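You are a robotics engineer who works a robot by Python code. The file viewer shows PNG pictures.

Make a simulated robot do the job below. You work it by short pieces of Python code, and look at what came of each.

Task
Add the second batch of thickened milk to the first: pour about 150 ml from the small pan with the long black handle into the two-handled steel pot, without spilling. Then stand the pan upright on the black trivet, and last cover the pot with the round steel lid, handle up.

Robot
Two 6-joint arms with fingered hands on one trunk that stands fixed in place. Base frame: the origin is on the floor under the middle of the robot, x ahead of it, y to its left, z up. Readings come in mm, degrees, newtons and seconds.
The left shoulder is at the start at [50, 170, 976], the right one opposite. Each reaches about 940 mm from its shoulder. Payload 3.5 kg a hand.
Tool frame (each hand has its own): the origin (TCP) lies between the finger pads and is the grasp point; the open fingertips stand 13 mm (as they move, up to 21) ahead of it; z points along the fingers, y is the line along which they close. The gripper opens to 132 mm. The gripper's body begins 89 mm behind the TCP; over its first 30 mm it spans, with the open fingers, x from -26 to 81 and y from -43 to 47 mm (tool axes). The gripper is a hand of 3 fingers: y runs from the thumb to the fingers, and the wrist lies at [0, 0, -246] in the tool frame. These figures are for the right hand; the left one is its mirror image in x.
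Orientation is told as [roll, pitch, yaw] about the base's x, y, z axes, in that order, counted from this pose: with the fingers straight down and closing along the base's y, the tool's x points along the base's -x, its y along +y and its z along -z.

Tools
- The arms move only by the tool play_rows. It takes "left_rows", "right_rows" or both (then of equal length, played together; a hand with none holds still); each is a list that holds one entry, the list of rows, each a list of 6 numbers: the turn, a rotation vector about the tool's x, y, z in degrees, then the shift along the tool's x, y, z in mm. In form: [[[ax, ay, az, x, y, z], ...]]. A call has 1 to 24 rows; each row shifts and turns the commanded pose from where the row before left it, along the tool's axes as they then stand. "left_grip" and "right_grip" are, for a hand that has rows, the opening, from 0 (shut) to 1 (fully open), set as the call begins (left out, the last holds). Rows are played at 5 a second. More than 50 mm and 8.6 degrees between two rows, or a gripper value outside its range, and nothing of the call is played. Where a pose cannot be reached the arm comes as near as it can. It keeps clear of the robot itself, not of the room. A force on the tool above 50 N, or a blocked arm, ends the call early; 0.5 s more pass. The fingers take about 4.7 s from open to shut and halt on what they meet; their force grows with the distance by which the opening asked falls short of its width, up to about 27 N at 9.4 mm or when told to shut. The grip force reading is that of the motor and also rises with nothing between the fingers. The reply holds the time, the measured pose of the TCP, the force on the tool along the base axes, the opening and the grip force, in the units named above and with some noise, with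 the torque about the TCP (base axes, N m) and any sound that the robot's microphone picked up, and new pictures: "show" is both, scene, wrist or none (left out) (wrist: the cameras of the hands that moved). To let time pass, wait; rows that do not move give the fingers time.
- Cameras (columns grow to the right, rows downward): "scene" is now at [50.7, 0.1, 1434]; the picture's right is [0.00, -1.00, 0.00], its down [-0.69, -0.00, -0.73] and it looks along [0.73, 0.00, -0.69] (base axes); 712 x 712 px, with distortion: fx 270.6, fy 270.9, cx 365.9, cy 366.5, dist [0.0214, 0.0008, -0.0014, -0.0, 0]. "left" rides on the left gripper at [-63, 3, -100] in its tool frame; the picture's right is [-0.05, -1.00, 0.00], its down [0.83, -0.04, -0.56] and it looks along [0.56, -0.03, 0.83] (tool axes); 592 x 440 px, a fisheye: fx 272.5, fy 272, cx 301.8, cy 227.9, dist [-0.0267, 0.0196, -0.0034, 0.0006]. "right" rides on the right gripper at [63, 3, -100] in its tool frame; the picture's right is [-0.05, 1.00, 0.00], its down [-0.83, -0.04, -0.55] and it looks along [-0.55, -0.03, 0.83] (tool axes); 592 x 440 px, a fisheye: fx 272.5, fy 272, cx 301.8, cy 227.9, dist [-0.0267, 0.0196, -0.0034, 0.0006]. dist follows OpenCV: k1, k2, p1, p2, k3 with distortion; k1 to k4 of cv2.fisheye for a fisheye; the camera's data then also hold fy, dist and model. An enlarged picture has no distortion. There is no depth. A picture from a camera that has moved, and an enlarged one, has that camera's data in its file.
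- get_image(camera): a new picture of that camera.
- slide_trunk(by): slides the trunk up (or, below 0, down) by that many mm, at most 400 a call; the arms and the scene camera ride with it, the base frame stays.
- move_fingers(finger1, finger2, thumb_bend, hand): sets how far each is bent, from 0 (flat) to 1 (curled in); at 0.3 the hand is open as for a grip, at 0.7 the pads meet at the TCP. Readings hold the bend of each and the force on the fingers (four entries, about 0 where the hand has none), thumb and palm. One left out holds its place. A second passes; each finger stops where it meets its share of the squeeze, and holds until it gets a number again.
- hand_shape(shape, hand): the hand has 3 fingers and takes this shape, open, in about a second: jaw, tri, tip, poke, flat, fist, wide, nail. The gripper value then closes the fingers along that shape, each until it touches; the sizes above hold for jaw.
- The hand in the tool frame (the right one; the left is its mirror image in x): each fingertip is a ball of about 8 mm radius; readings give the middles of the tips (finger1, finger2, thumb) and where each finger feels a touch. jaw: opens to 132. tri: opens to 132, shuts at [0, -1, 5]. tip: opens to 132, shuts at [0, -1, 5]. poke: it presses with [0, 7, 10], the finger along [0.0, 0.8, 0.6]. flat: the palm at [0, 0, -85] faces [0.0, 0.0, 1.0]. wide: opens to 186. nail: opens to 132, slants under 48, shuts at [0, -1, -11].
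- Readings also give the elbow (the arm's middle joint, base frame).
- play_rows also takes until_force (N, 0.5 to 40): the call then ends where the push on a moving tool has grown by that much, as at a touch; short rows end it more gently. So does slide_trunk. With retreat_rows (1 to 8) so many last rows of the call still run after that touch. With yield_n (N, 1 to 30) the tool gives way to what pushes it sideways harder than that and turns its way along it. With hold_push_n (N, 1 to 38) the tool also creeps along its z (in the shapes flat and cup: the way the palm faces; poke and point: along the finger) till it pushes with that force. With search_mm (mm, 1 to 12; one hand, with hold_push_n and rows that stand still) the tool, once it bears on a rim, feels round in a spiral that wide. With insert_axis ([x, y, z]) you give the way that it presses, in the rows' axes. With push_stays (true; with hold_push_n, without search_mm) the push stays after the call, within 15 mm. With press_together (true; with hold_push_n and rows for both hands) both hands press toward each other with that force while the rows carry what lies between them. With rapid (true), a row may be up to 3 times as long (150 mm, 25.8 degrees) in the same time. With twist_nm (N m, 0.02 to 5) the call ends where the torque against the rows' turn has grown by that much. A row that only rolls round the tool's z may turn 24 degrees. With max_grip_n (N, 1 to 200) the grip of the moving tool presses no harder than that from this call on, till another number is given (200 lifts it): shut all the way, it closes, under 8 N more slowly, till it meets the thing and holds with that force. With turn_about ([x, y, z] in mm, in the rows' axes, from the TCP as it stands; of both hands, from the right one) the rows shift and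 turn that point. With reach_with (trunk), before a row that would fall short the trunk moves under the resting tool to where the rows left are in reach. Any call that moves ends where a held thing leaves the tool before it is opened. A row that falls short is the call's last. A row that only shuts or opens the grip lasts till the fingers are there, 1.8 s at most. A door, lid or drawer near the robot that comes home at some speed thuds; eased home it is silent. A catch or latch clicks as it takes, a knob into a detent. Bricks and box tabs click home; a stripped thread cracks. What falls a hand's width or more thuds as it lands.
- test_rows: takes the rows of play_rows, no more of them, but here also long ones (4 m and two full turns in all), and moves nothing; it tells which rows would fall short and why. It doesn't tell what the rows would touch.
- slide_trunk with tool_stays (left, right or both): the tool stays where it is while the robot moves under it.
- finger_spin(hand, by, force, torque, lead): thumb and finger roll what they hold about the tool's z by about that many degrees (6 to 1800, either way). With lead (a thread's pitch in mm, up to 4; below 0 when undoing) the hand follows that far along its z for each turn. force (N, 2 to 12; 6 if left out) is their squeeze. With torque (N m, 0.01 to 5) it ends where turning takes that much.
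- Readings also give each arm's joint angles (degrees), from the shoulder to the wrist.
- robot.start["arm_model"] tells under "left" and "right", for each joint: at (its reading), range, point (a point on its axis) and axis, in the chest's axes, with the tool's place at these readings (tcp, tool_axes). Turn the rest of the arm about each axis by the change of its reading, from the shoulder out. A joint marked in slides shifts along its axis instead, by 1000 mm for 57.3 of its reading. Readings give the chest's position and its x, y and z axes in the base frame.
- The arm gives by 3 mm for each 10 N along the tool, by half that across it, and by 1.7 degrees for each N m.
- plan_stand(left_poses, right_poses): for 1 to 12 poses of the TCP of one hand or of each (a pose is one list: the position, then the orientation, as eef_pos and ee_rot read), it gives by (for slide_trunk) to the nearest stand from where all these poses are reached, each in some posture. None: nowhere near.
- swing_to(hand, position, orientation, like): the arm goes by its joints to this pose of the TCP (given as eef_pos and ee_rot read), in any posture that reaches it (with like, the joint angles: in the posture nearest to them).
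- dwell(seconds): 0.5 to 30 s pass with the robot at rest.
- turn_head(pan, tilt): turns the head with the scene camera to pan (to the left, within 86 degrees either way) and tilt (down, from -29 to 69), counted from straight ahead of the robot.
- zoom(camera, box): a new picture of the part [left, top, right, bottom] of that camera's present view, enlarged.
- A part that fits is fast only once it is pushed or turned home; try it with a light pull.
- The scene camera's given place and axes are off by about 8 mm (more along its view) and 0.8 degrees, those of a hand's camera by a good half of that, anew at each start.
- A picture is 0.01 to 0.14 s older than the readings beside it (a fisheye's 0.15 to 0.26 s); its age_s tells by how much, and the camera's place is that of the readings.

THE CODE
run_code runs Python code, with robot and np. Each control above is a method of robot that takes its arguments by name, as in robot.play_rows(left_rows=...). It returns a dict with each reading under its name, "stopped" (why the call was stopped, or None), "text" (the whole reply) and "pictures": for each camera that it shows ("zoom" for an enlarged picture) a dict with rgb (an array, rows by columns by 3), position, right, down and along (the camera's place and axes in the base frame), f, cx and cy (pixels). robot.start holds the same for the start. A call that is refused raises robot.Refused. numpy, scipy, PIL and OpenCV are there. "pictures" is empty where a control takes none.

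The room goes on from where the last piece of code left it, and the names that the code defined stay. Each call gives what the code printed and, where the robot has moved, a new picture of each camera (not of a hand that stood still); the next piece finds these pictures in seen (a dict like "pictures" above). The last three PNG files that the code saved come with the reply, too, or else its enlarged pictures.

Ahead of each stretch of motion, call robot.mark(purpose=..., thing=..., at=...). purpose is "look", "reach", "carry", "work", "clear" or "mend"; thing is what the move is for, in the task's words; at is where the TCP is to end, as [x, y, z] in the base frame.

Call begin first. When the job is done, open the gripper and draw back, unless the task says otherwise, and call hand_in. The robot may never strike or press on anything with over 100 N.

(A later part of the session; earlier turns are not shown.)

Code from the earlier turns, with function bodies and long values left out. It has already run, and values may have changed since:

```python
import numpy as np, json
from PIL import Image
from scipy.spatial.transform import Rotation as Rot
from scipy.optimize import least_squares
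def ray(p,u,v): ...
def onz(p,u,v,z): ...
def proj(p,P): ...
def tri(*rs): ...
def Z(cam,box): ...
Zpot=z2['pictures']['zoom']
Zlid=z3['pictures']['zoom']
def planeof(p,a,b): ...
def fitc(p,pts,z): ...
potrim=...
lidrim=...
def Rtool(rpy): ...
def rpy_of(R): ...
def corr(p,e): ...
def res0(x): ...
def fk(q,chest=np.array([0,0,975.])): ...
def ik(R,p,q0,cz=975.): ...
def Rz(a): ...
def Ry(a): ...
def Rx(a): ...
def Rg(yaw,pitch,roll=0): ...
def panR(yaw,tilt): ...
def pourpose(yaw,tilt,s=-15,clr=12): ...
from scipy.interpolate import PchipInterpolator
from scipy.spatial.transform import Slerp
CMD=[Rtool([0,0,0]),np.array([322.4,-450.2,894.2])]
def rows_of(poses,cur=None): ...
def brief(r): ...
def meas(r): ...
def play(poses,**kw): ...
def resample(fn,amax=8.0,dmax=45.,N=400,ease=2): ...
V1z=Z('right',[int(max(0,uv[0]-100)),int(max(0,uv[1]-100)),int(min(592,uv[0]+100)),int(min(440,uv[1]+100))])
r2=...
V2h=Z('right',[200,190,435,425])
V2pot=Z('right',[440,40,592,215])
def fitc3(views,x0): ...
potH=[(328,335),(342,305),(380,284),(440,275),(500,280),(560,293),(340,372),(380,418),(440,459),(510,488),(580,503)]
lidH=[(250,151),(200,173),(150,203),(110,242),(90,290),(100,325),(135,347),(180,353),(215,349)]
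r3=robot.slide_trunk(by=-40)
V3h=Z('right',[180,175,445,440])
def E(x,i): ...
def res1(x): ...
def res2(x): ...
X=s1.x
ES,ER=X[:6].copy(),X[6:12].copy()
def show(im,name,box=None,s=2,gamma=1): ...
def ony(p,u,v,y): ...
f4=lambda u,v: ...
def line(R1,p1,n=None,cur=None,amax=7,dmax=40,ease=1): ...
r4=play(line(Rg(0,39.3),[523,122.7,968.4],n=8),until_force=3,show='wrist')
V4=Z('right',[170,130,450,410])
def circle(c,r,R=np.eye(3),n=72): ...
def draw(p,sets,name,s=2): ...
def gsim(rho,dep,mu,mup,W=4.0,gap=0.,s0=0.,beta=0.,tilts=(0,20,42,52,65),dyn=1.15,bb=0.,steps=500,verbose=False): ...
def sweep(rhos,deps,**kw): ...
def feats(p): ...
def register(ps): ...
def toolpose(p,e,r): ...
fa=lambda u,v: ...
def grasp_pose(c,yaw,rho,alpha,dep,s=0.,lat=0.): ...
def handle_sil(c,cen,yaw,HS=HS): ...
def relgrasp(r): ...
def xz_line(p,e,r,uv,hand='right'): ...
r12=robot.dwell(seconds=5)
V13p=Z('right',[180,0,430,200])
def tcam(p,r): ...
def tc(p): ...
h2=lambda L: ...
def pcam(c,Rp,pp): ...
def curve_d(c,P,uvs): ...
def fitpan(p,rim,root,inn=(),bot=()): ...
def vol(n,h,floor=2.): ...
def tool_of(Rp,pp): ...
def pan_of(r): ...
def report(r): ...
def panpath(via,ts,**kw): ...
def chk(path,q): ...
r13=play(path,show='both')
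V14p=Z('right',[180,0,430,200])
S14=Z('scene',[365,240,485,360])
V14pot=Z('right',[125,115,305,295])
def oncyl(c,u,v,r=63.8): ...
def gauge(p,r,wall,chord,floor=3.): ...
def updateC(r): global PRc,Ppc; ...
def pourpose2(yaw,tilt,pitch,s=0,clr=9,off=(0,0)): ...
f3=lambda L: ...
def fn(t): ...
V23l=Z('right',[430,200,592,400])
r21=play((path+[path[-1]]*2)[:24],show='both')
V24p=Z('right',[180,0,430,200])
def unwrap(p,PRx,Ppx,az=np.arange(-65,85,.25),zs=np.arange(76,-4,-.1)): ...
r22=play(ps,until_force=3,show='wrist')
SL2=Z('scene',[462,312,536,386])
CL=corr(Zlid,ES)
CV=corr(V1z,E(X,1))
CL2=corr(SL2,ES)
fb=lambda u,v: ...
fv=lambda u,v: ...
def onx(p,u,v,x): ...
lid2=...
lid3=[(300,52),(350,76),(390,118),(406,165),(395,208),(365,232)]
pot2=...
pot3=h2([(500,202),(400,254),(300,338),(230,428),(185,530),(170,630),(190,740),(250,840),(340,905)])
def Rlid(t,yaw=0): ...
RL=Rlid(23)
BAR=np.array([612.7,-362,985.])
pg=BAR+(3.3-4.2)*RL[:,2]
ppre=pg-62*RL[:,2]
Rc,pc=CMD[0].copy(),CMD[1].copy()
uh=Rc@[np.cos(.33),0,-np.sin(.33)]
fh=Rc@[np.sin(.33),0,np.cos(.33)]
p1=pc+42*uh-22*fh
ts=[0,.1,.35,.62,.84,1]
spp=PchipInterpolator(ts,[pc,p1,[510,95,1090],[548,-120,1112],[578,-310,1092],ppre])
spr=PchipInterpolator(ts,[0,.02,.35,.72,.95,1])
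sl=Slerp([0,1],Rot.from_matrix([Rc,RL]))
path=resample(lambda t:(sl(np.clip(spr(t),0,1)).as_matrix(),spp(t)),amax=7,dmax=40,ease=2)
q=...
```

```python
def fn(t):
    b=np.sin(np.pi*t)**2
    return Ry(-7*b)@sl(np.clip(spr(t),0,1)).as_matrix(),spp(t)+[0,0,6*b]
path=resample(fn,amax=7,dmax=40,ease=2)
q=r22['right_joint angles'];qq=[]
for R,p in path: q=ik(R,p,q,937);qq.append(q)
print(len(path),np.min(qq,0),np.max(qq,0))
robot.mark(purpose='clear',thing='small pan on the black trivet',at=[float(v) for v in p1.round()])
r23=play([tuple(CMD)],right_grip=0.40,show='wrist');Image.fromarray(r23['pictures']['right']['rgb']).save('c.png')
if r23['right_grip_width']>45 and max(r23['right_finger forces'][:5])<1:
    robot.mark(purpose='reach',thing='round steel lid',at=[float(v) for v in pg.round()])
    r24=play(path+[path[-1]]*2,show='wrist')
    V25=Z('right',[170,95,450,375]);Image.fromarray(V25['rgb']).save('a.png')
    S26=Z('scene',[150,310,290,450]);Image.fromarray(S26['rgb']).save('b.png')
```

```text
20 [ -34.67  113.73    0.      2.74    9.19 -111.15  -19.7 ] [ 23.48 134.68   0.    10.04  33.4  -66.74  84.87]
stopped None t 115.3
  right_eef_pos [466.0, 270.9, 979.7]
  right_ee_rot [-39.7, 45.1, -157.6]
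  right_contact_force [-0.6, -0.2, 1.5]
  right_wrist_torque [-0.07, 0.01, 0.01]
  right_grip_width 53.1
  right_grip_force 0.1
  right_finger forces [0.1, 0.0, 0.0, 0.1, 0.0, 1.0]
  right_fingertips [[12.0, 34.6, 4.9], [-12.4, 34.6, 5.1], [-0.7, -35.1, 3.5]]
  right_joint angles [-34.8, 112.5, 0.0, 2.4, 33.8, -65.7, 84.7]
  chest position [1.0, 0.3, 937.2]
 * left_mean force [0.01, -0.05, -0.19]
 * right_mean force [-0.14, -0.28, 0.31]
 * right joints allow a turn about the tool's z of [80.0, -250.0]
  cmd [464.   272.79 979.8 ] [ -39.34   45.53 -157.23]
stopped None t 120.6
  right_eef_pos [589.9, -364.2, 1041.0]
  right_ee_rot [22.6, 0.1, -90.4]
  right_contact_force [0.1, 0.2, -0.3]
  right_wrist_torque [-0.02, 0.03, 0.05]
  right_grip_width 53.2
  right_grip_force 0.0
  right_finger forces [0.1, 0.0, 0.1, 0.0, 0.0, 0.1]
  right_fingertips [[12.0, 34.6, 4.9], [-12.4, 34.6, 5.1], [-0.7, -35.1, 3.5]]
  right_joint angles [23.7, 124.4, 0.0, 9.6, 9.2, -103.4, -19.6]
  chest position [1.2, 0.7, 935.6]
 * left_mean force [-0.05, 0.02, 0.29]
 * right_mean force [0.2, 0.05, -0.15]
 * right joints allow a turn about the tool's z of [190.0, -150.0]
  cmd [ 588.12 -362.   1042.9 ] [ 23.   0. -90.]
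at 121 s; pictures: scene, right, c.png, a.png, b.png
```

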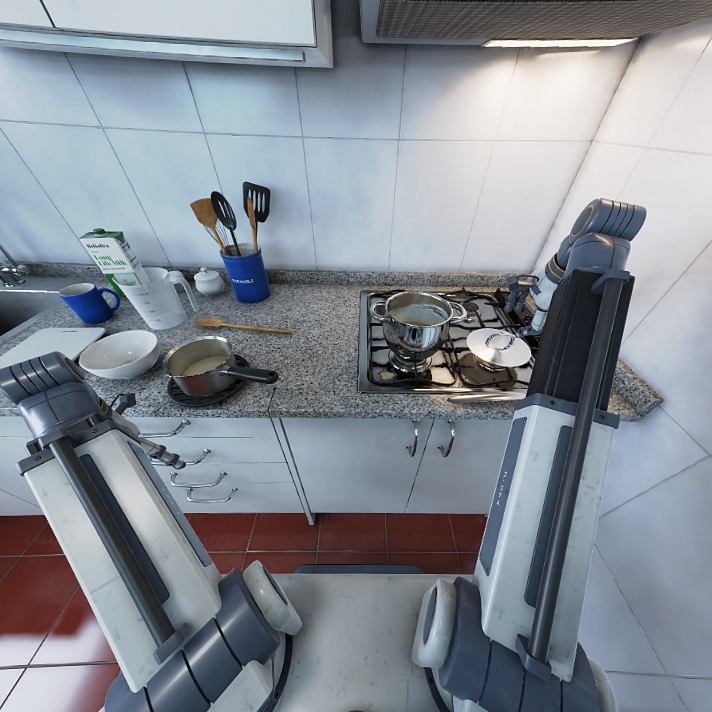

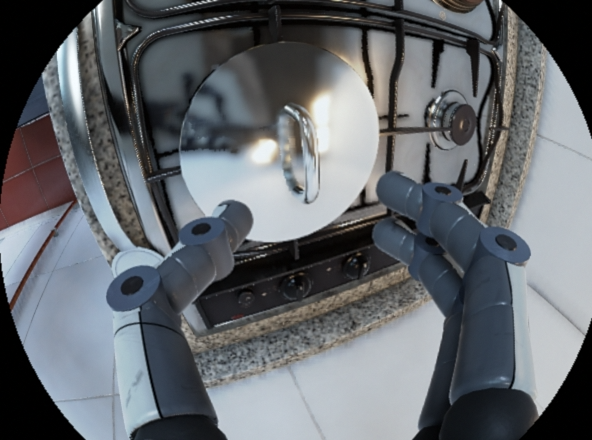

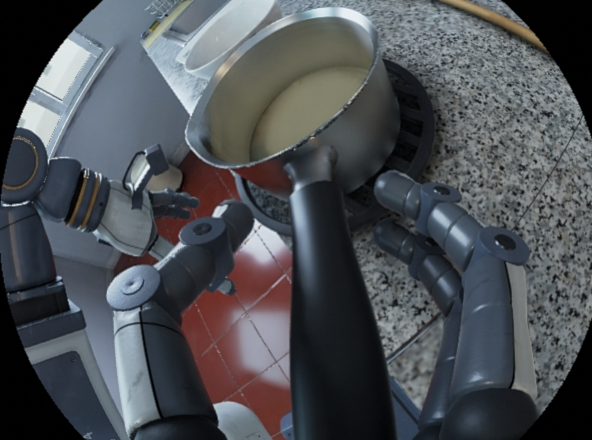

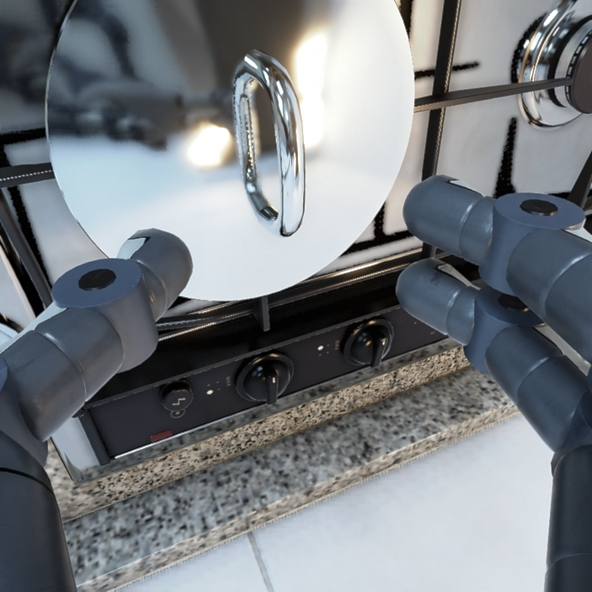

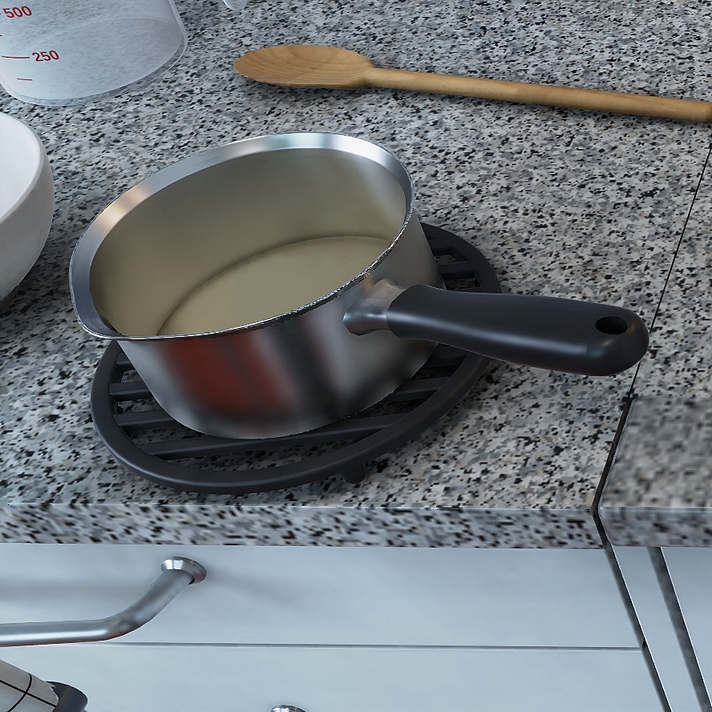

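```python
V26=Z('right',[165,25,400,260])
ARCH=np.array([[0,31.6,953.5],[0,31,970],[0,22,981.3],[0,12,984],[0,0,985.2],[0,-12,984],[0,-22,981.3],[0,-31,970],[0,-31.6,953.5]])
def wc(p,r):
    R,t=meas(r);q=tc(p);q['position']=R@q['position']+t
    for k in('right','down','along'): q[k]=R@q[k]
    return q
print(wc(V26,r24)['position'],corr(V26,ER)['position'])
for p,r in((V2h,r2),(V3h,r3),(V4,r4),(V13p,r12),(V14p,r13),(V24p,r21),(V26,r24)):
    R,t=meas(r);print(R.T@(p['position']-t),(R.T@p['along'])*100)
draw(corr(V26,ER),[(circle([612.7,-361.8,946.7],81),(255,0,0)),(ARCH+[612.7,-362,0],(0,255,0))],'a.png')
```

```text
[ 551.55 -299.47 1130.15] [ 550.96 -300.83 1129.76]
[  61.56    3.24 -100.13] [-55.35  -2.69  83.24]
[  60.24    2.76 -100.91] [-55.33  -3.    83.24]
[  62.16    3.47 -101.29] [-55.42  -3.04  83.18]
[  63.26    3.21 -100.24] [-55.35  -2.88  83.24]
[  61.88    1.58 -101.22] [-55.43  -3.2   83.17]
[ 64.61   2.28 -99.27] [-55.55  -2.69  83.11]
[  61.91    2.53 -100.11] [-55.27  -2.94  83.29]
at 121 s; pictures: a.png
```

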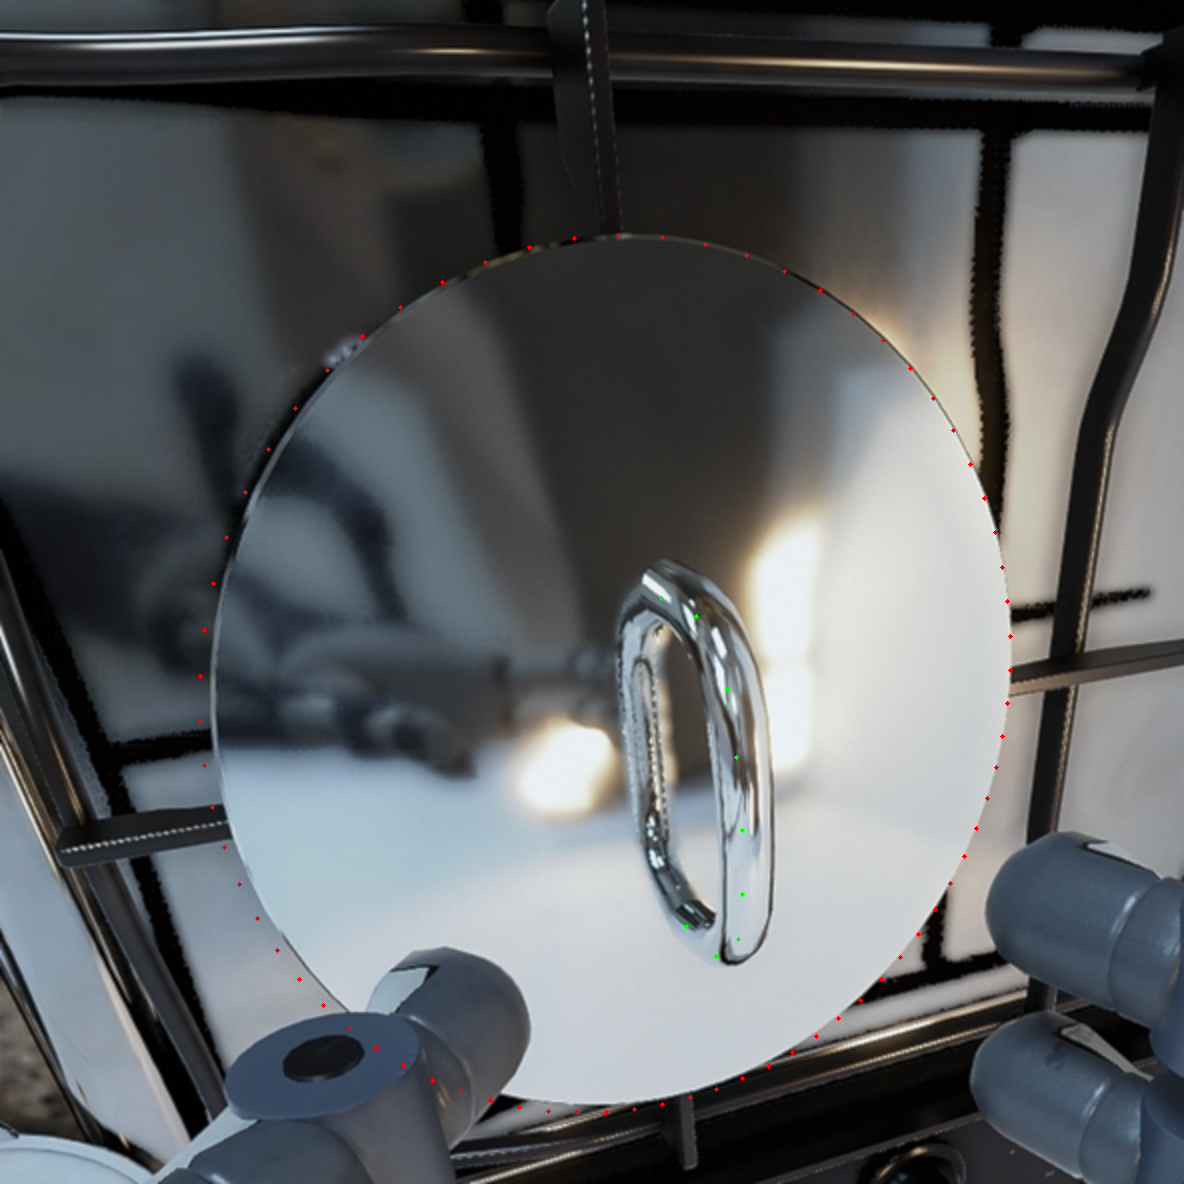

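```python
lid4=h2([(640,234),(500,258),(380,322),(270,452),(220,610),(213,760),(250,885),(320,985),(600,1104),(760,1070),(900,955),(990,780),(1012,620),(975,450),(880,330),(760,257)])
c26=corr(V26,ER)
print(fitc3([(CL,lidrim),(CL2,lid2),(c26,lid4)],[612,-361,947,81]))
for z in(941,944,947): print(z,fitc(c26,lid4,z),fitc(wc(V26,r24),lid4,z),fitc(CL2,lid2,z))
for xx in (613,614,615): print([onx(c26,*uv,xx) for uv in h2([(740,740),(747,830),(749,890)])],onx(CL,*fb(670,187),xx))
S27=Z('scene',[465,270,575,380])
R24,p24=meas(r24);T=np.array(r24['right_fingertips'])@R24.T+p24
draw(corr(S27,ES),[(T,(255,0,0)),(ARCH+[612.7,-362,0],(0,255,0))],'a.png')
```

```text
(array([ 613.79, -361.93,  945.87,   80.93]), np.float64(1.66))
941 (array([ 615.84, -362.82,   82.96]), np.float64(1.2512324922527824)) (array([ 616.9 , -361.83,   83.22]), np.float64(1.239014592910749)) (array([ 619.78, -366.22,   81.6 ]), np.float64(0.7570823497521957))
944 (array([ 614.81, -361.83,   81.64]), np.float64(1.2313468941355268)) (array([ 615.87, -360.84,   81.9 ]), np.float64(1.2193631138354846)) (array([ 616.  , -363.79,   81.06]), np.float64(0.752094862794678))
947 (array([ 613.77, -360.85,   80.32]), np.float64(1.2114612945997862)) (array([ 614.83, -359.85,   80.58]), np.float64(1.199711701752122)) (array([ 612.22, -361.36,   80.53]), np.float64(0.7471073758330817))
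[array([ 613.  , -347.1 ,  985.17]), array([ 613.  , -361.5 ,  986.67]), array([ 613.  , -372.28,  986.62])] [ 613.   -360.69  984.9 ]
[array([ 614.  , -347.85,  982.84]), array([ 614.  , -362.48,  984.37]), array([ 614.  , -373.43,  984.31])] [ 614.   -361.33  984.1 ]
[array([ 615.  , -348.6 ,  980.51]), array([ 615.  , -363.46,  982.06]), array([ 615.  , -374.58,  982.  ])] [ 615.   -361.97  983.31]
at 121 s; pictures: a.png
```

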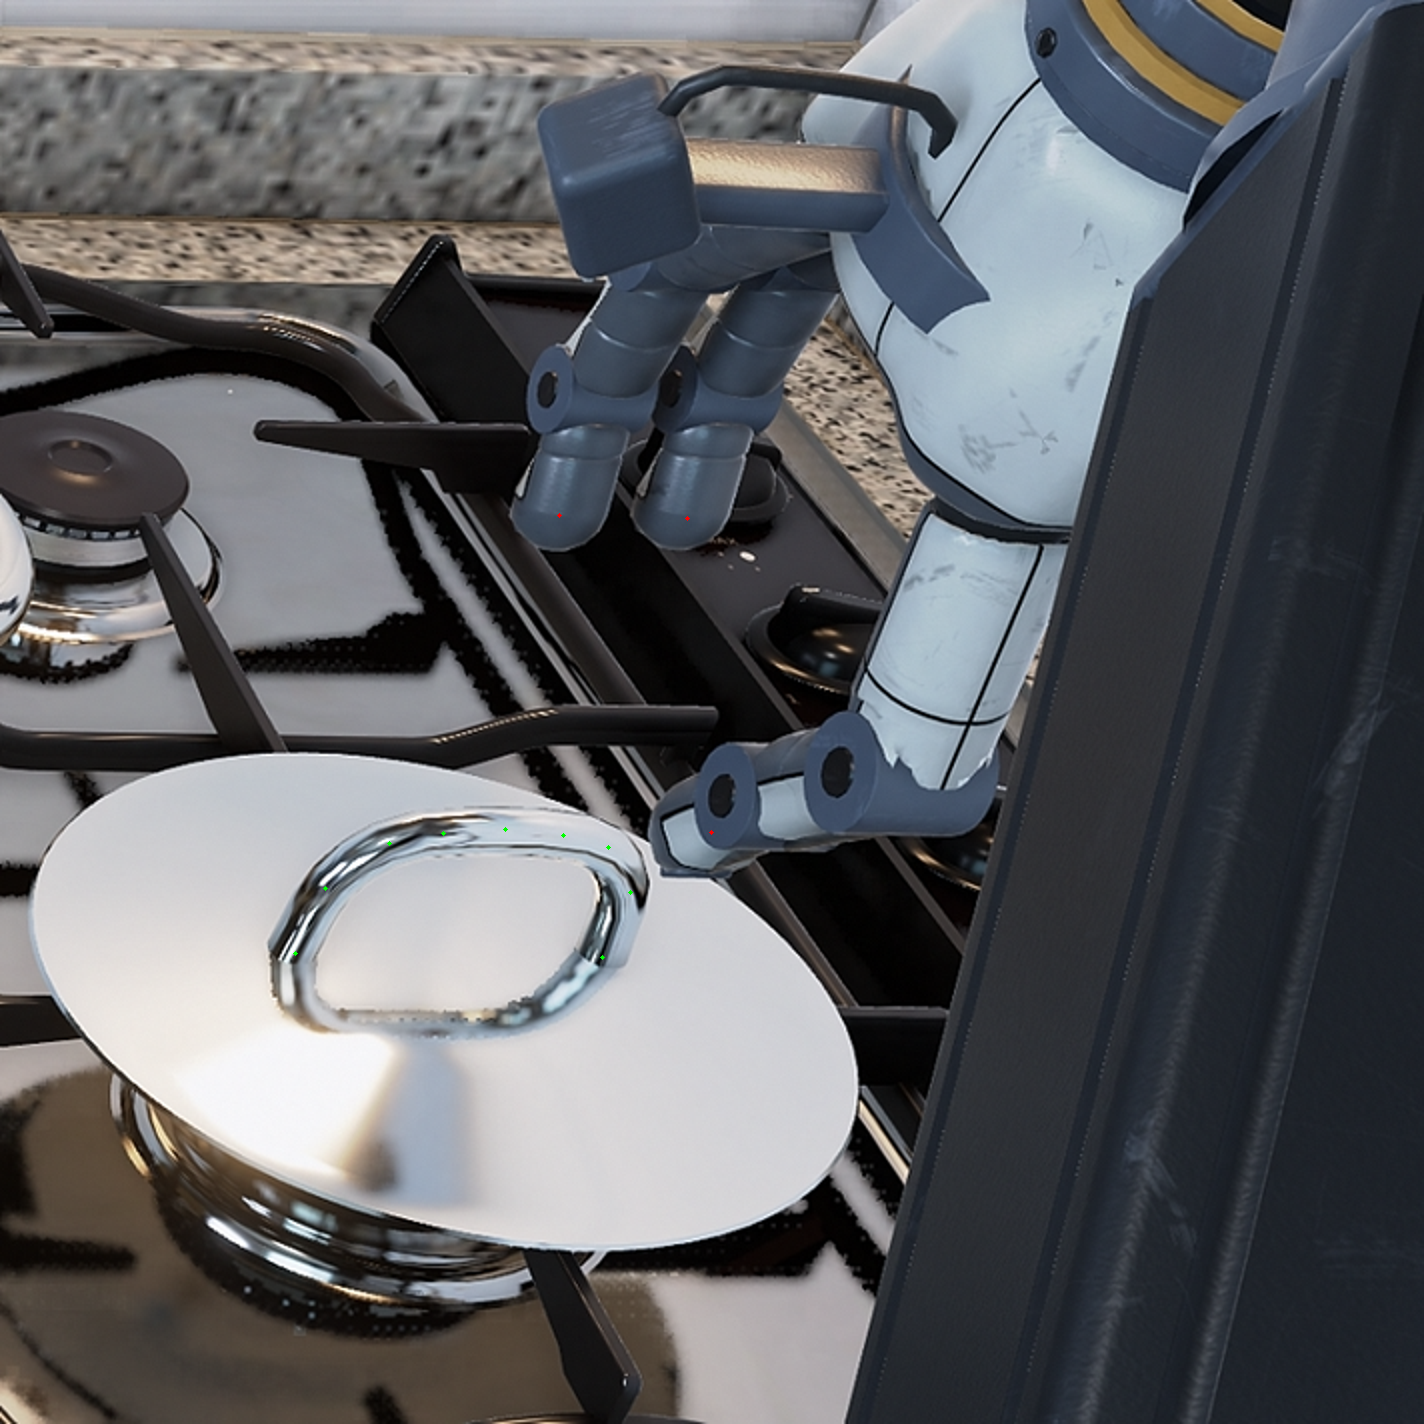

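```python
BAR=np.array([614.2,-361.8,984.]);pg=BAR-0.7*RL[:,2]-0.7*np.array([1.8,-2.2,-1.9])
ps=line(RL,pg,dmax=14,ease=2)
r25=play(ps+[ps[-1]]*2,right_grip=0.24,show='wrist')
V27=Z('right',[215,130,405,320]);S28=Z('scene',[462,312,536,386])
R25,p25=meas(r25);print('bar in tool',R25.T@(BAR-p25))
draw(wc(V27,r25),[(circle([614.2,-361.8,945.7],81),(255,0,0)),(ARCH+[614.2,-361.8,-1.2],(0,255,0))],'a.png');Image.fromarray(S28['rgb']).save('b.png')
```

```text
stopped None t 122.6
  right_eef_pos [614.1, -363.0, 984.7]
  right_ee_rot [22.6, 0.1, -90.3]
  right_contact_force [-0.8, 0.8, 0.0]
  right_wrist_torque [-0.01, 0.0, 0.0]
  right_grip_width 31.3
  right_grip_force 0.0
  right_finger forces [0.0, 0.0, 0.0, 0.1, 0.0, 0.0]
  right_fingertips [[11.7, 24.2, 4.6], [-11.3, 24.3, 4.5], [-0.5, -25.1, 3.8]]
  right_joint angles [22.4, 118.6, 0.0, 8.9, 8.6, -97.5, -19.4]
  chest position [1.2, 0.7, 935.6]
 * left_mean force [0.09, 0.04, -0.18]
 * right_mean force [0.1, -0.36, -0.16]
 * right joints allow a turn about the tool's z of [190.0, -150.0]
  cmd [ 612.67 -360.26  985.97] [ 23.   0. -90.]
bar in tool [ 1.2  -0.18  0.68]
at 123 s; pictures: scene, right, a.png, b.png
```

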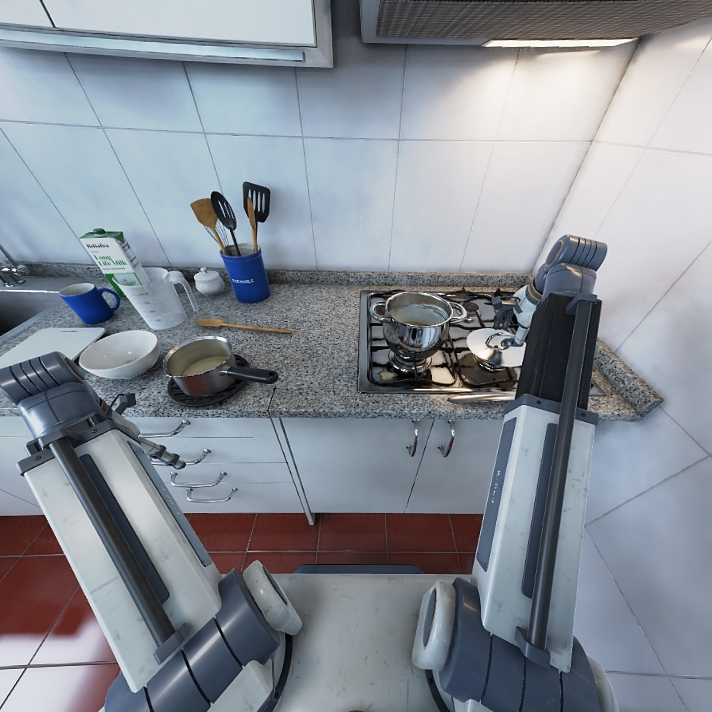

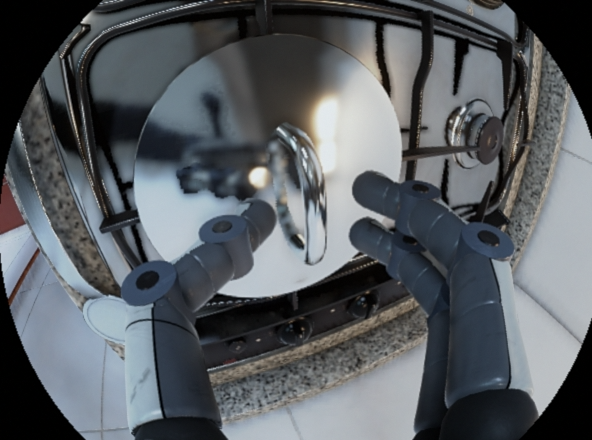

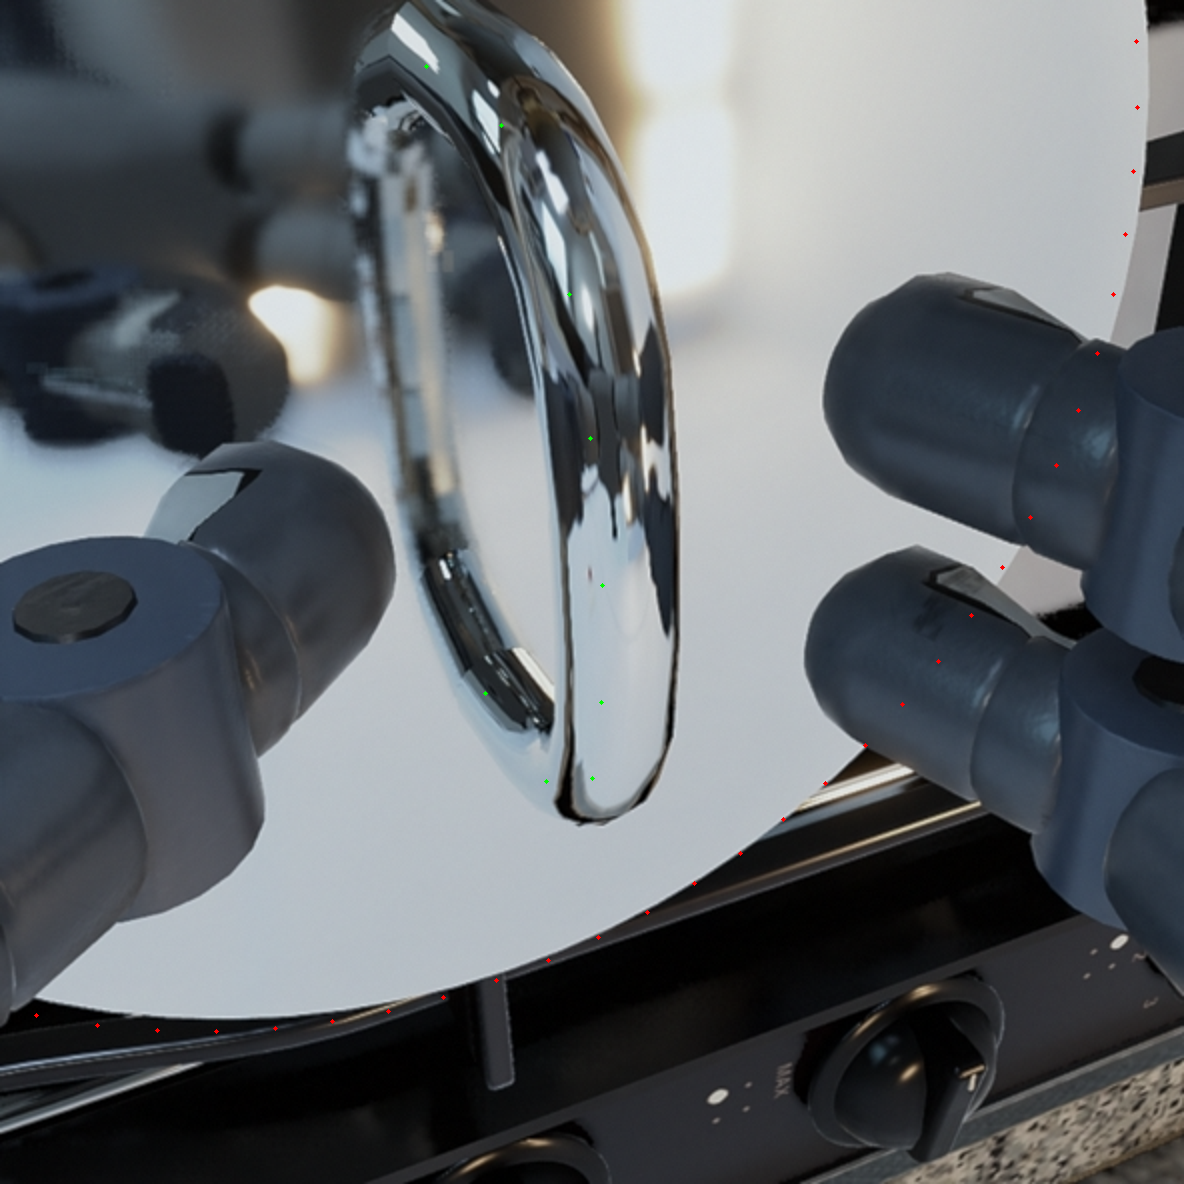

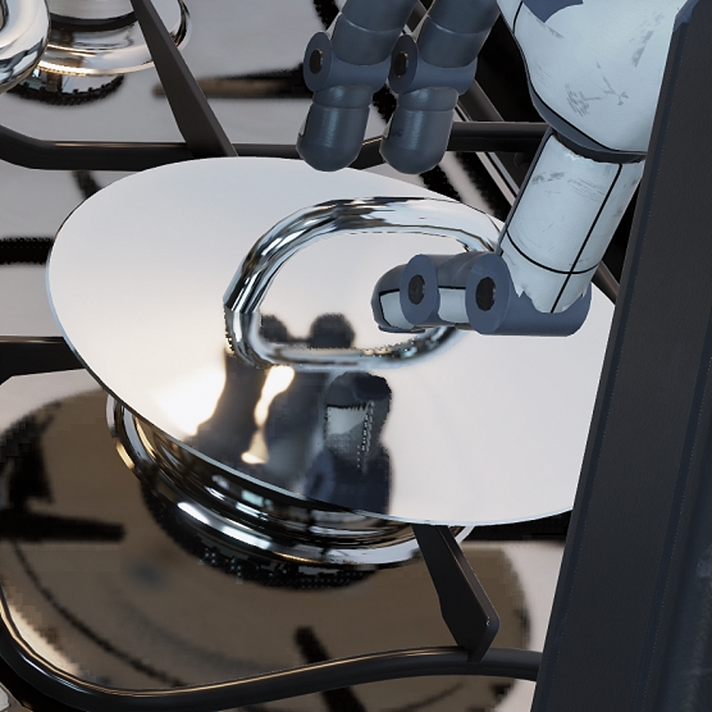

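```python
V28w=Z('right',[125,20,415,310])
r26=play([(RL,pg+1.5*RL[:,2]+1.0*RL[:,1])]*2,right_grip=0.0,show='wrist')
V29w=Z('right',[125,20,415,310])
LG=(CMD[0].copy(),CMD[1].copy())
if min(r26['right_finger forces'][0],r26['right_finger forces'][1],r26['right_finger forces'][4])>3:
    robot.mark(purpose='carry',thing='round steel lid onto the two-handled steel pot',at=[614,-132,1098])
    r27=play([(RL,LG[1]+[0,0,d]) for d in(3,9,17,22,22,22)],show='wrist')
    V30w=Z('right',[125,20,415,310])
```

```text
stopped None t 123.4
  right_eef_pos [615.6, -362.1, 982.5]
  right_ee_rot [22.6, 0.1, -90.3]
  right_contact_force [-0.3, 1.1, 0.6]
  right_wrist_torque [0.02, 0.02, -0.02]
  right_grip_width 11.8
  right_grip_force 0.1
  right_finger forces [0.0, 0.0, 0.0, 0.0, 0.0, 0.0]
  right_fingertips [[12.7, 13.9, 6.3], [-11.9, 13.1, 6.9], [0.5, -16.3, 3.8]]
  right_joint angles [22.3, 118.4, 0.0, 9.0, 8.6, -97.3, -19.4]
  chest position [1.2, 0.7, 935.6]
 * right joints allow a turn about the tool's z of [190.0, -150.0]
  cmd [ 614.17 -360.26  984.98] [ 23.   0. -90.]
at 124 s; pictures: scene, right, 148_zoom.png, 150_zoom.png
```

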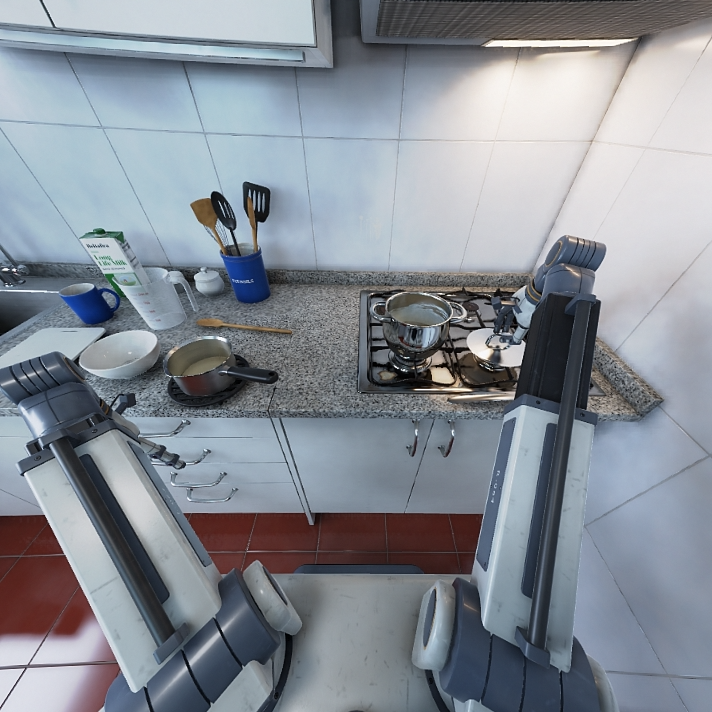

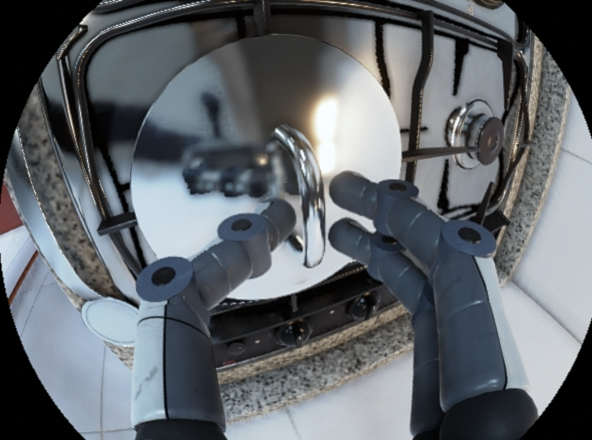

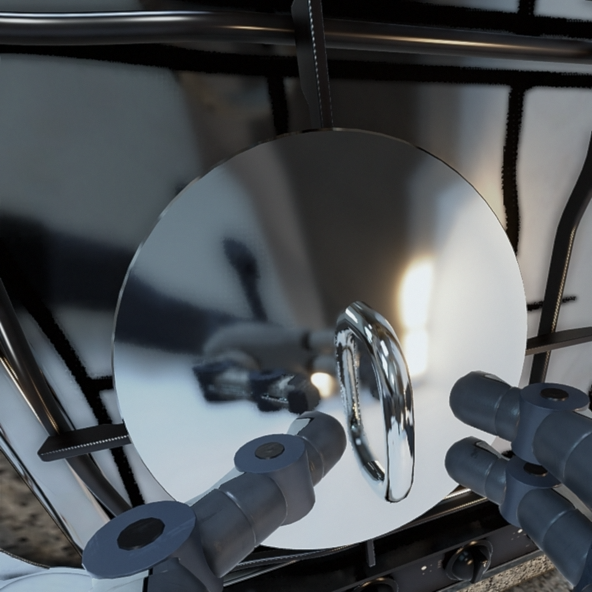

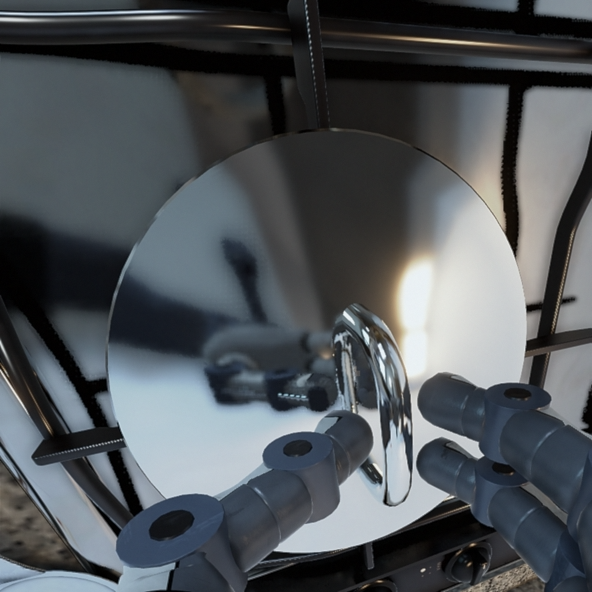

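```python
r26b=robot.dwell(seconds=1.0);brief(r26b)
V29b=Z('right',[125,20,415,310])
ff=r26b['right_finger forces']
if min(ff[0],ff[1],ff[4])>3:
    robot.mark(purpose='carry',thing='round steel lid onto the two-handled steel pot',at=[614,-132,1098])
    r27=play([(RL,LG[1]+[0,0,d]) for d in(3,9,17,22,22,22)],show='wrist')
    V30w=Z('right',[125,20,415,310]);S30=Z('scene',[455,295,545,385])
```

```text
stopped None t 124.6
  right_eef_pos [615.7, -362.2, 982.0]
  right_ee_rot [22.6, 0.2, -90.3]
  right_contact_force [0.9, 0.7, 0.3]
  right_wrist_torque [-0.01, 0.01, -0.02]
  right_grip_width 6.0
  right_grip_force 26.8
  right_finger forces [11.3, 11.7, 0.1, 0.0, 23.4, 0.0]
  right_fingertips [[12.8, 8.7, 5.3], [-11.9, 9.4, 5.5], [0.3, -10.9, 2.4]]
  right_joint angles [22.3, 118.4, 0.0, 9.0, 8.6, -97.2, -19.4]
  chest position [1.3, 0.7, 935.6]
 * left_mean force [0.06, -0.19, -0.17]
 * right_mean force [0.09, -0.19, 0.25]
 * right_touch [[10.7, 3.7, 3.3], [-11.3, 3.9, 3.3], [0.2, -5.1, 2.7]]
stopped None t 125.9
  right_eef_pos [613.8, -361.3, 1004.5]
  right_ee_rot [22.6, 0.2, -90.3]
  right_contact_force [0.7, -0.3, -1.2]
  right_wrist_torque [0.0, 0.0, -0.01]
  right_grip_width 6.2
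  right_grip_force 26.9
  right_finger forces [11.5, 11.8, 0.0, 0.0, 23.7, 0.0]
  right_fingertips [[12.8, 8.7, 5.3], [-11.9, 9.4, 5.5], [0.3, -10.9, 2.4]]
  right_joint angles [22.3, 120.3, 0.0, 9.6, 8.6, -99.2, -19.1]
  chest position [1.3, 0.7, 935.6]
 * left_mean force [-0.1, 0.0, -0.2]
 * right_mean force [0.19, -0.1, -1.82]
 * right_touch [[11.3, 4.7, 3.8], [-11.0, 4.5, 4.1], [0.1, -4.4, 1.7]]
 * right joints allow a turn about the tool's z of [190.0, -150.0]
  cmd [ 614.17 -360.26 1006.98] [ 23.   0. -90.]
at 126 s; pictures: scene, right, 153_zoom.png, 155_zoom.png, 156_zoom.png
```

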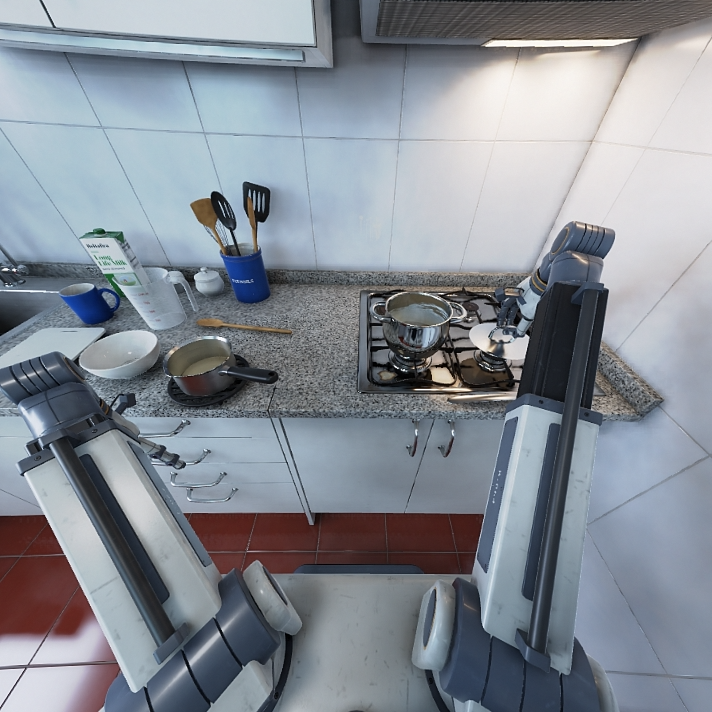

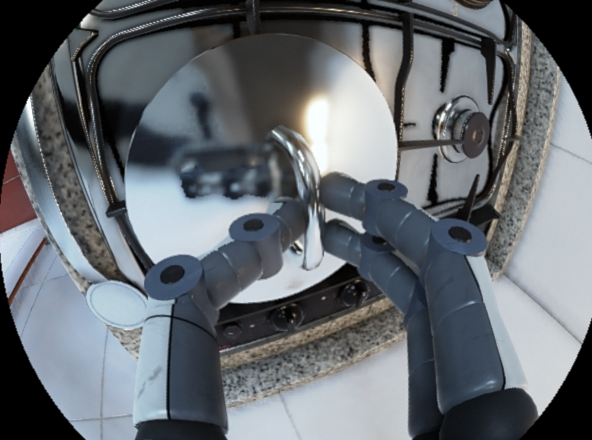

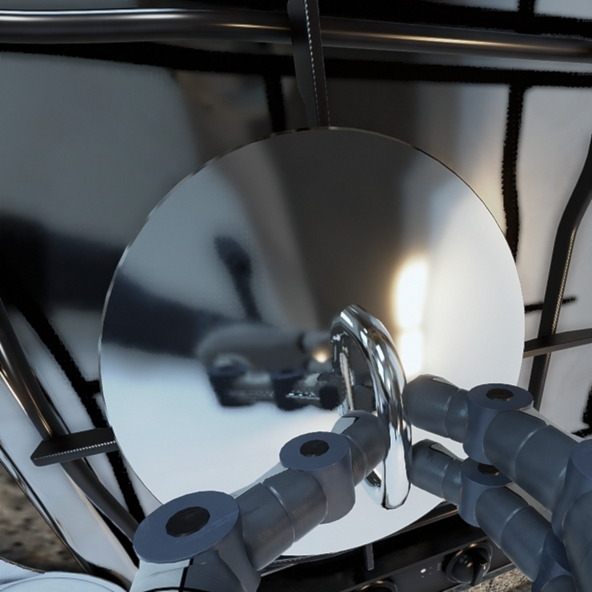

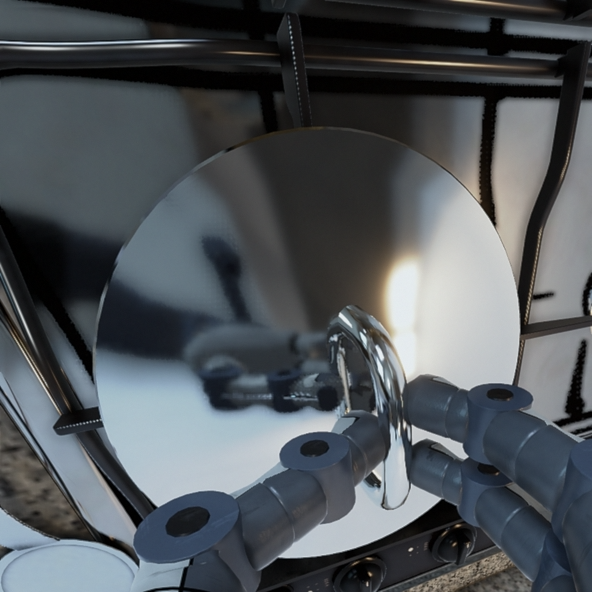

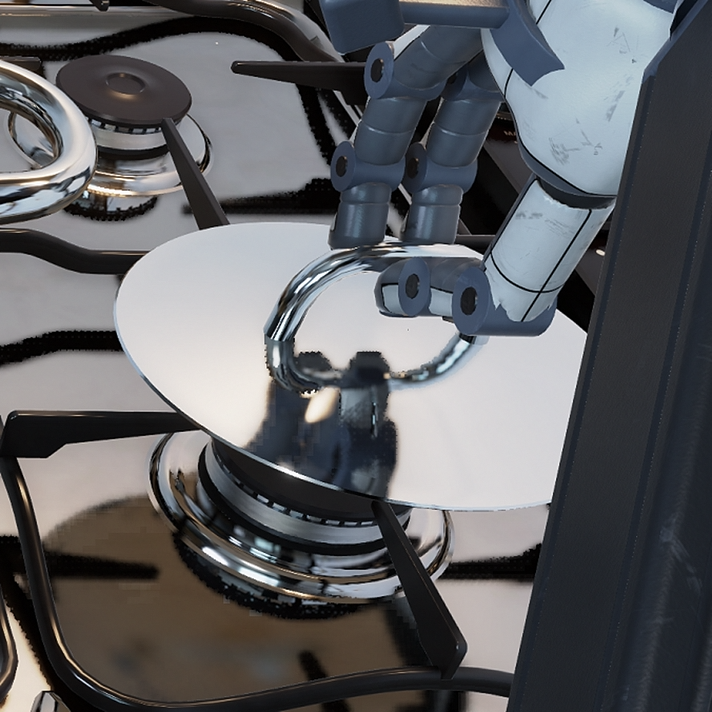

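```python
from scipy.ndimage import map_coordinates,gaussian_filter
def edgepts(c,P,w=10,thr=4):
    g=gaussian_filter(c['rgb'].astype(float).mean(2),.8);Q=proj(c,P);out=[]
    for i in range(len(Q)):
        t=Q[(i+1)%len(Q)]-Q[i-1];t/=np.linalg.norm(t);n=np.array([t[1],-t[0]]);s=np.arange(-w,w,.25);U=Q[i]+s[:,None]*n
        if U.min()<1 or U.max()>g.shape[0]-2: continue
        d=np.abs(np.gradient(map_coordinates(g,[U[:,1],U[:,0]],order=3),.25));k=d.argmax()
        if d[k]>thr and 2<k<len(s)-3: out.append(U[k])
    return out
def fitdisc(c,R0,p0,rad=81.,ws=(14,5,3),extra=None):
    x=np.zeros(5)+.01;mk=lambda x:(R0@Rot.from_rotvec(np.radians([x[0],x[1],0])).as_matrix(),p0+R0@x[2:])
    for w in ws:
        R,p=mk(x);U=edgepts(c,circle(p,rad,R,n=120),w)
        def f(x):
            R,p=mk(x);return np.array(curve_d(c,circle(p,rad,R,n=720),U))
        s=least_squares(f,x,loss='cauchy',f_scale=w/4);x=s.x
    print('disc',x,len(U),np.median(np.abs(s.fun)).round(2));return mk(x)
Rm,pm=meas(r26)
L0=fitdisc(tc(V29w),Rm.T,Rm.T@(np.array([614.2,-361.8,945.7])-pm))
L1=fitdisc(tc(V29b),*L0);L2=fitdisc(tc(V30w),*L1)
for L,r in((L0,r26),(L2,r27)):
    Rm,pm=meas(r);print(Rot.from_matrix(Rm@L[0]).as_euler('xyz',degrees=True),pm+Rm@L[1])
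draw(tc(V30w),[(circle(L2[1],81,L2[0]),(255,0,0))],'a.png')
draw(corr(S30,ES),[(circle(pm+Rm@L2[1],81,Rm@L2[0]),(255,0,0))],'b.png',1)
```

```text
disc [-0.85 -0.32  1.89  1.85 -1.88] 84 0.25
disc [ 0.94  0.83 -1.24 -0.74  1.44] 84 0.2
disc [ 0.05  1.63 -0.89 -0.06  0.24] 85 0.25
[-0.85 -0.32  0.  ] [ 616.09 -359.95  943.82]
[0.24 2.14 0.  ] [ 612.15 -359.87  967.51]
at 126 s; pictures: a.png, b.png
```

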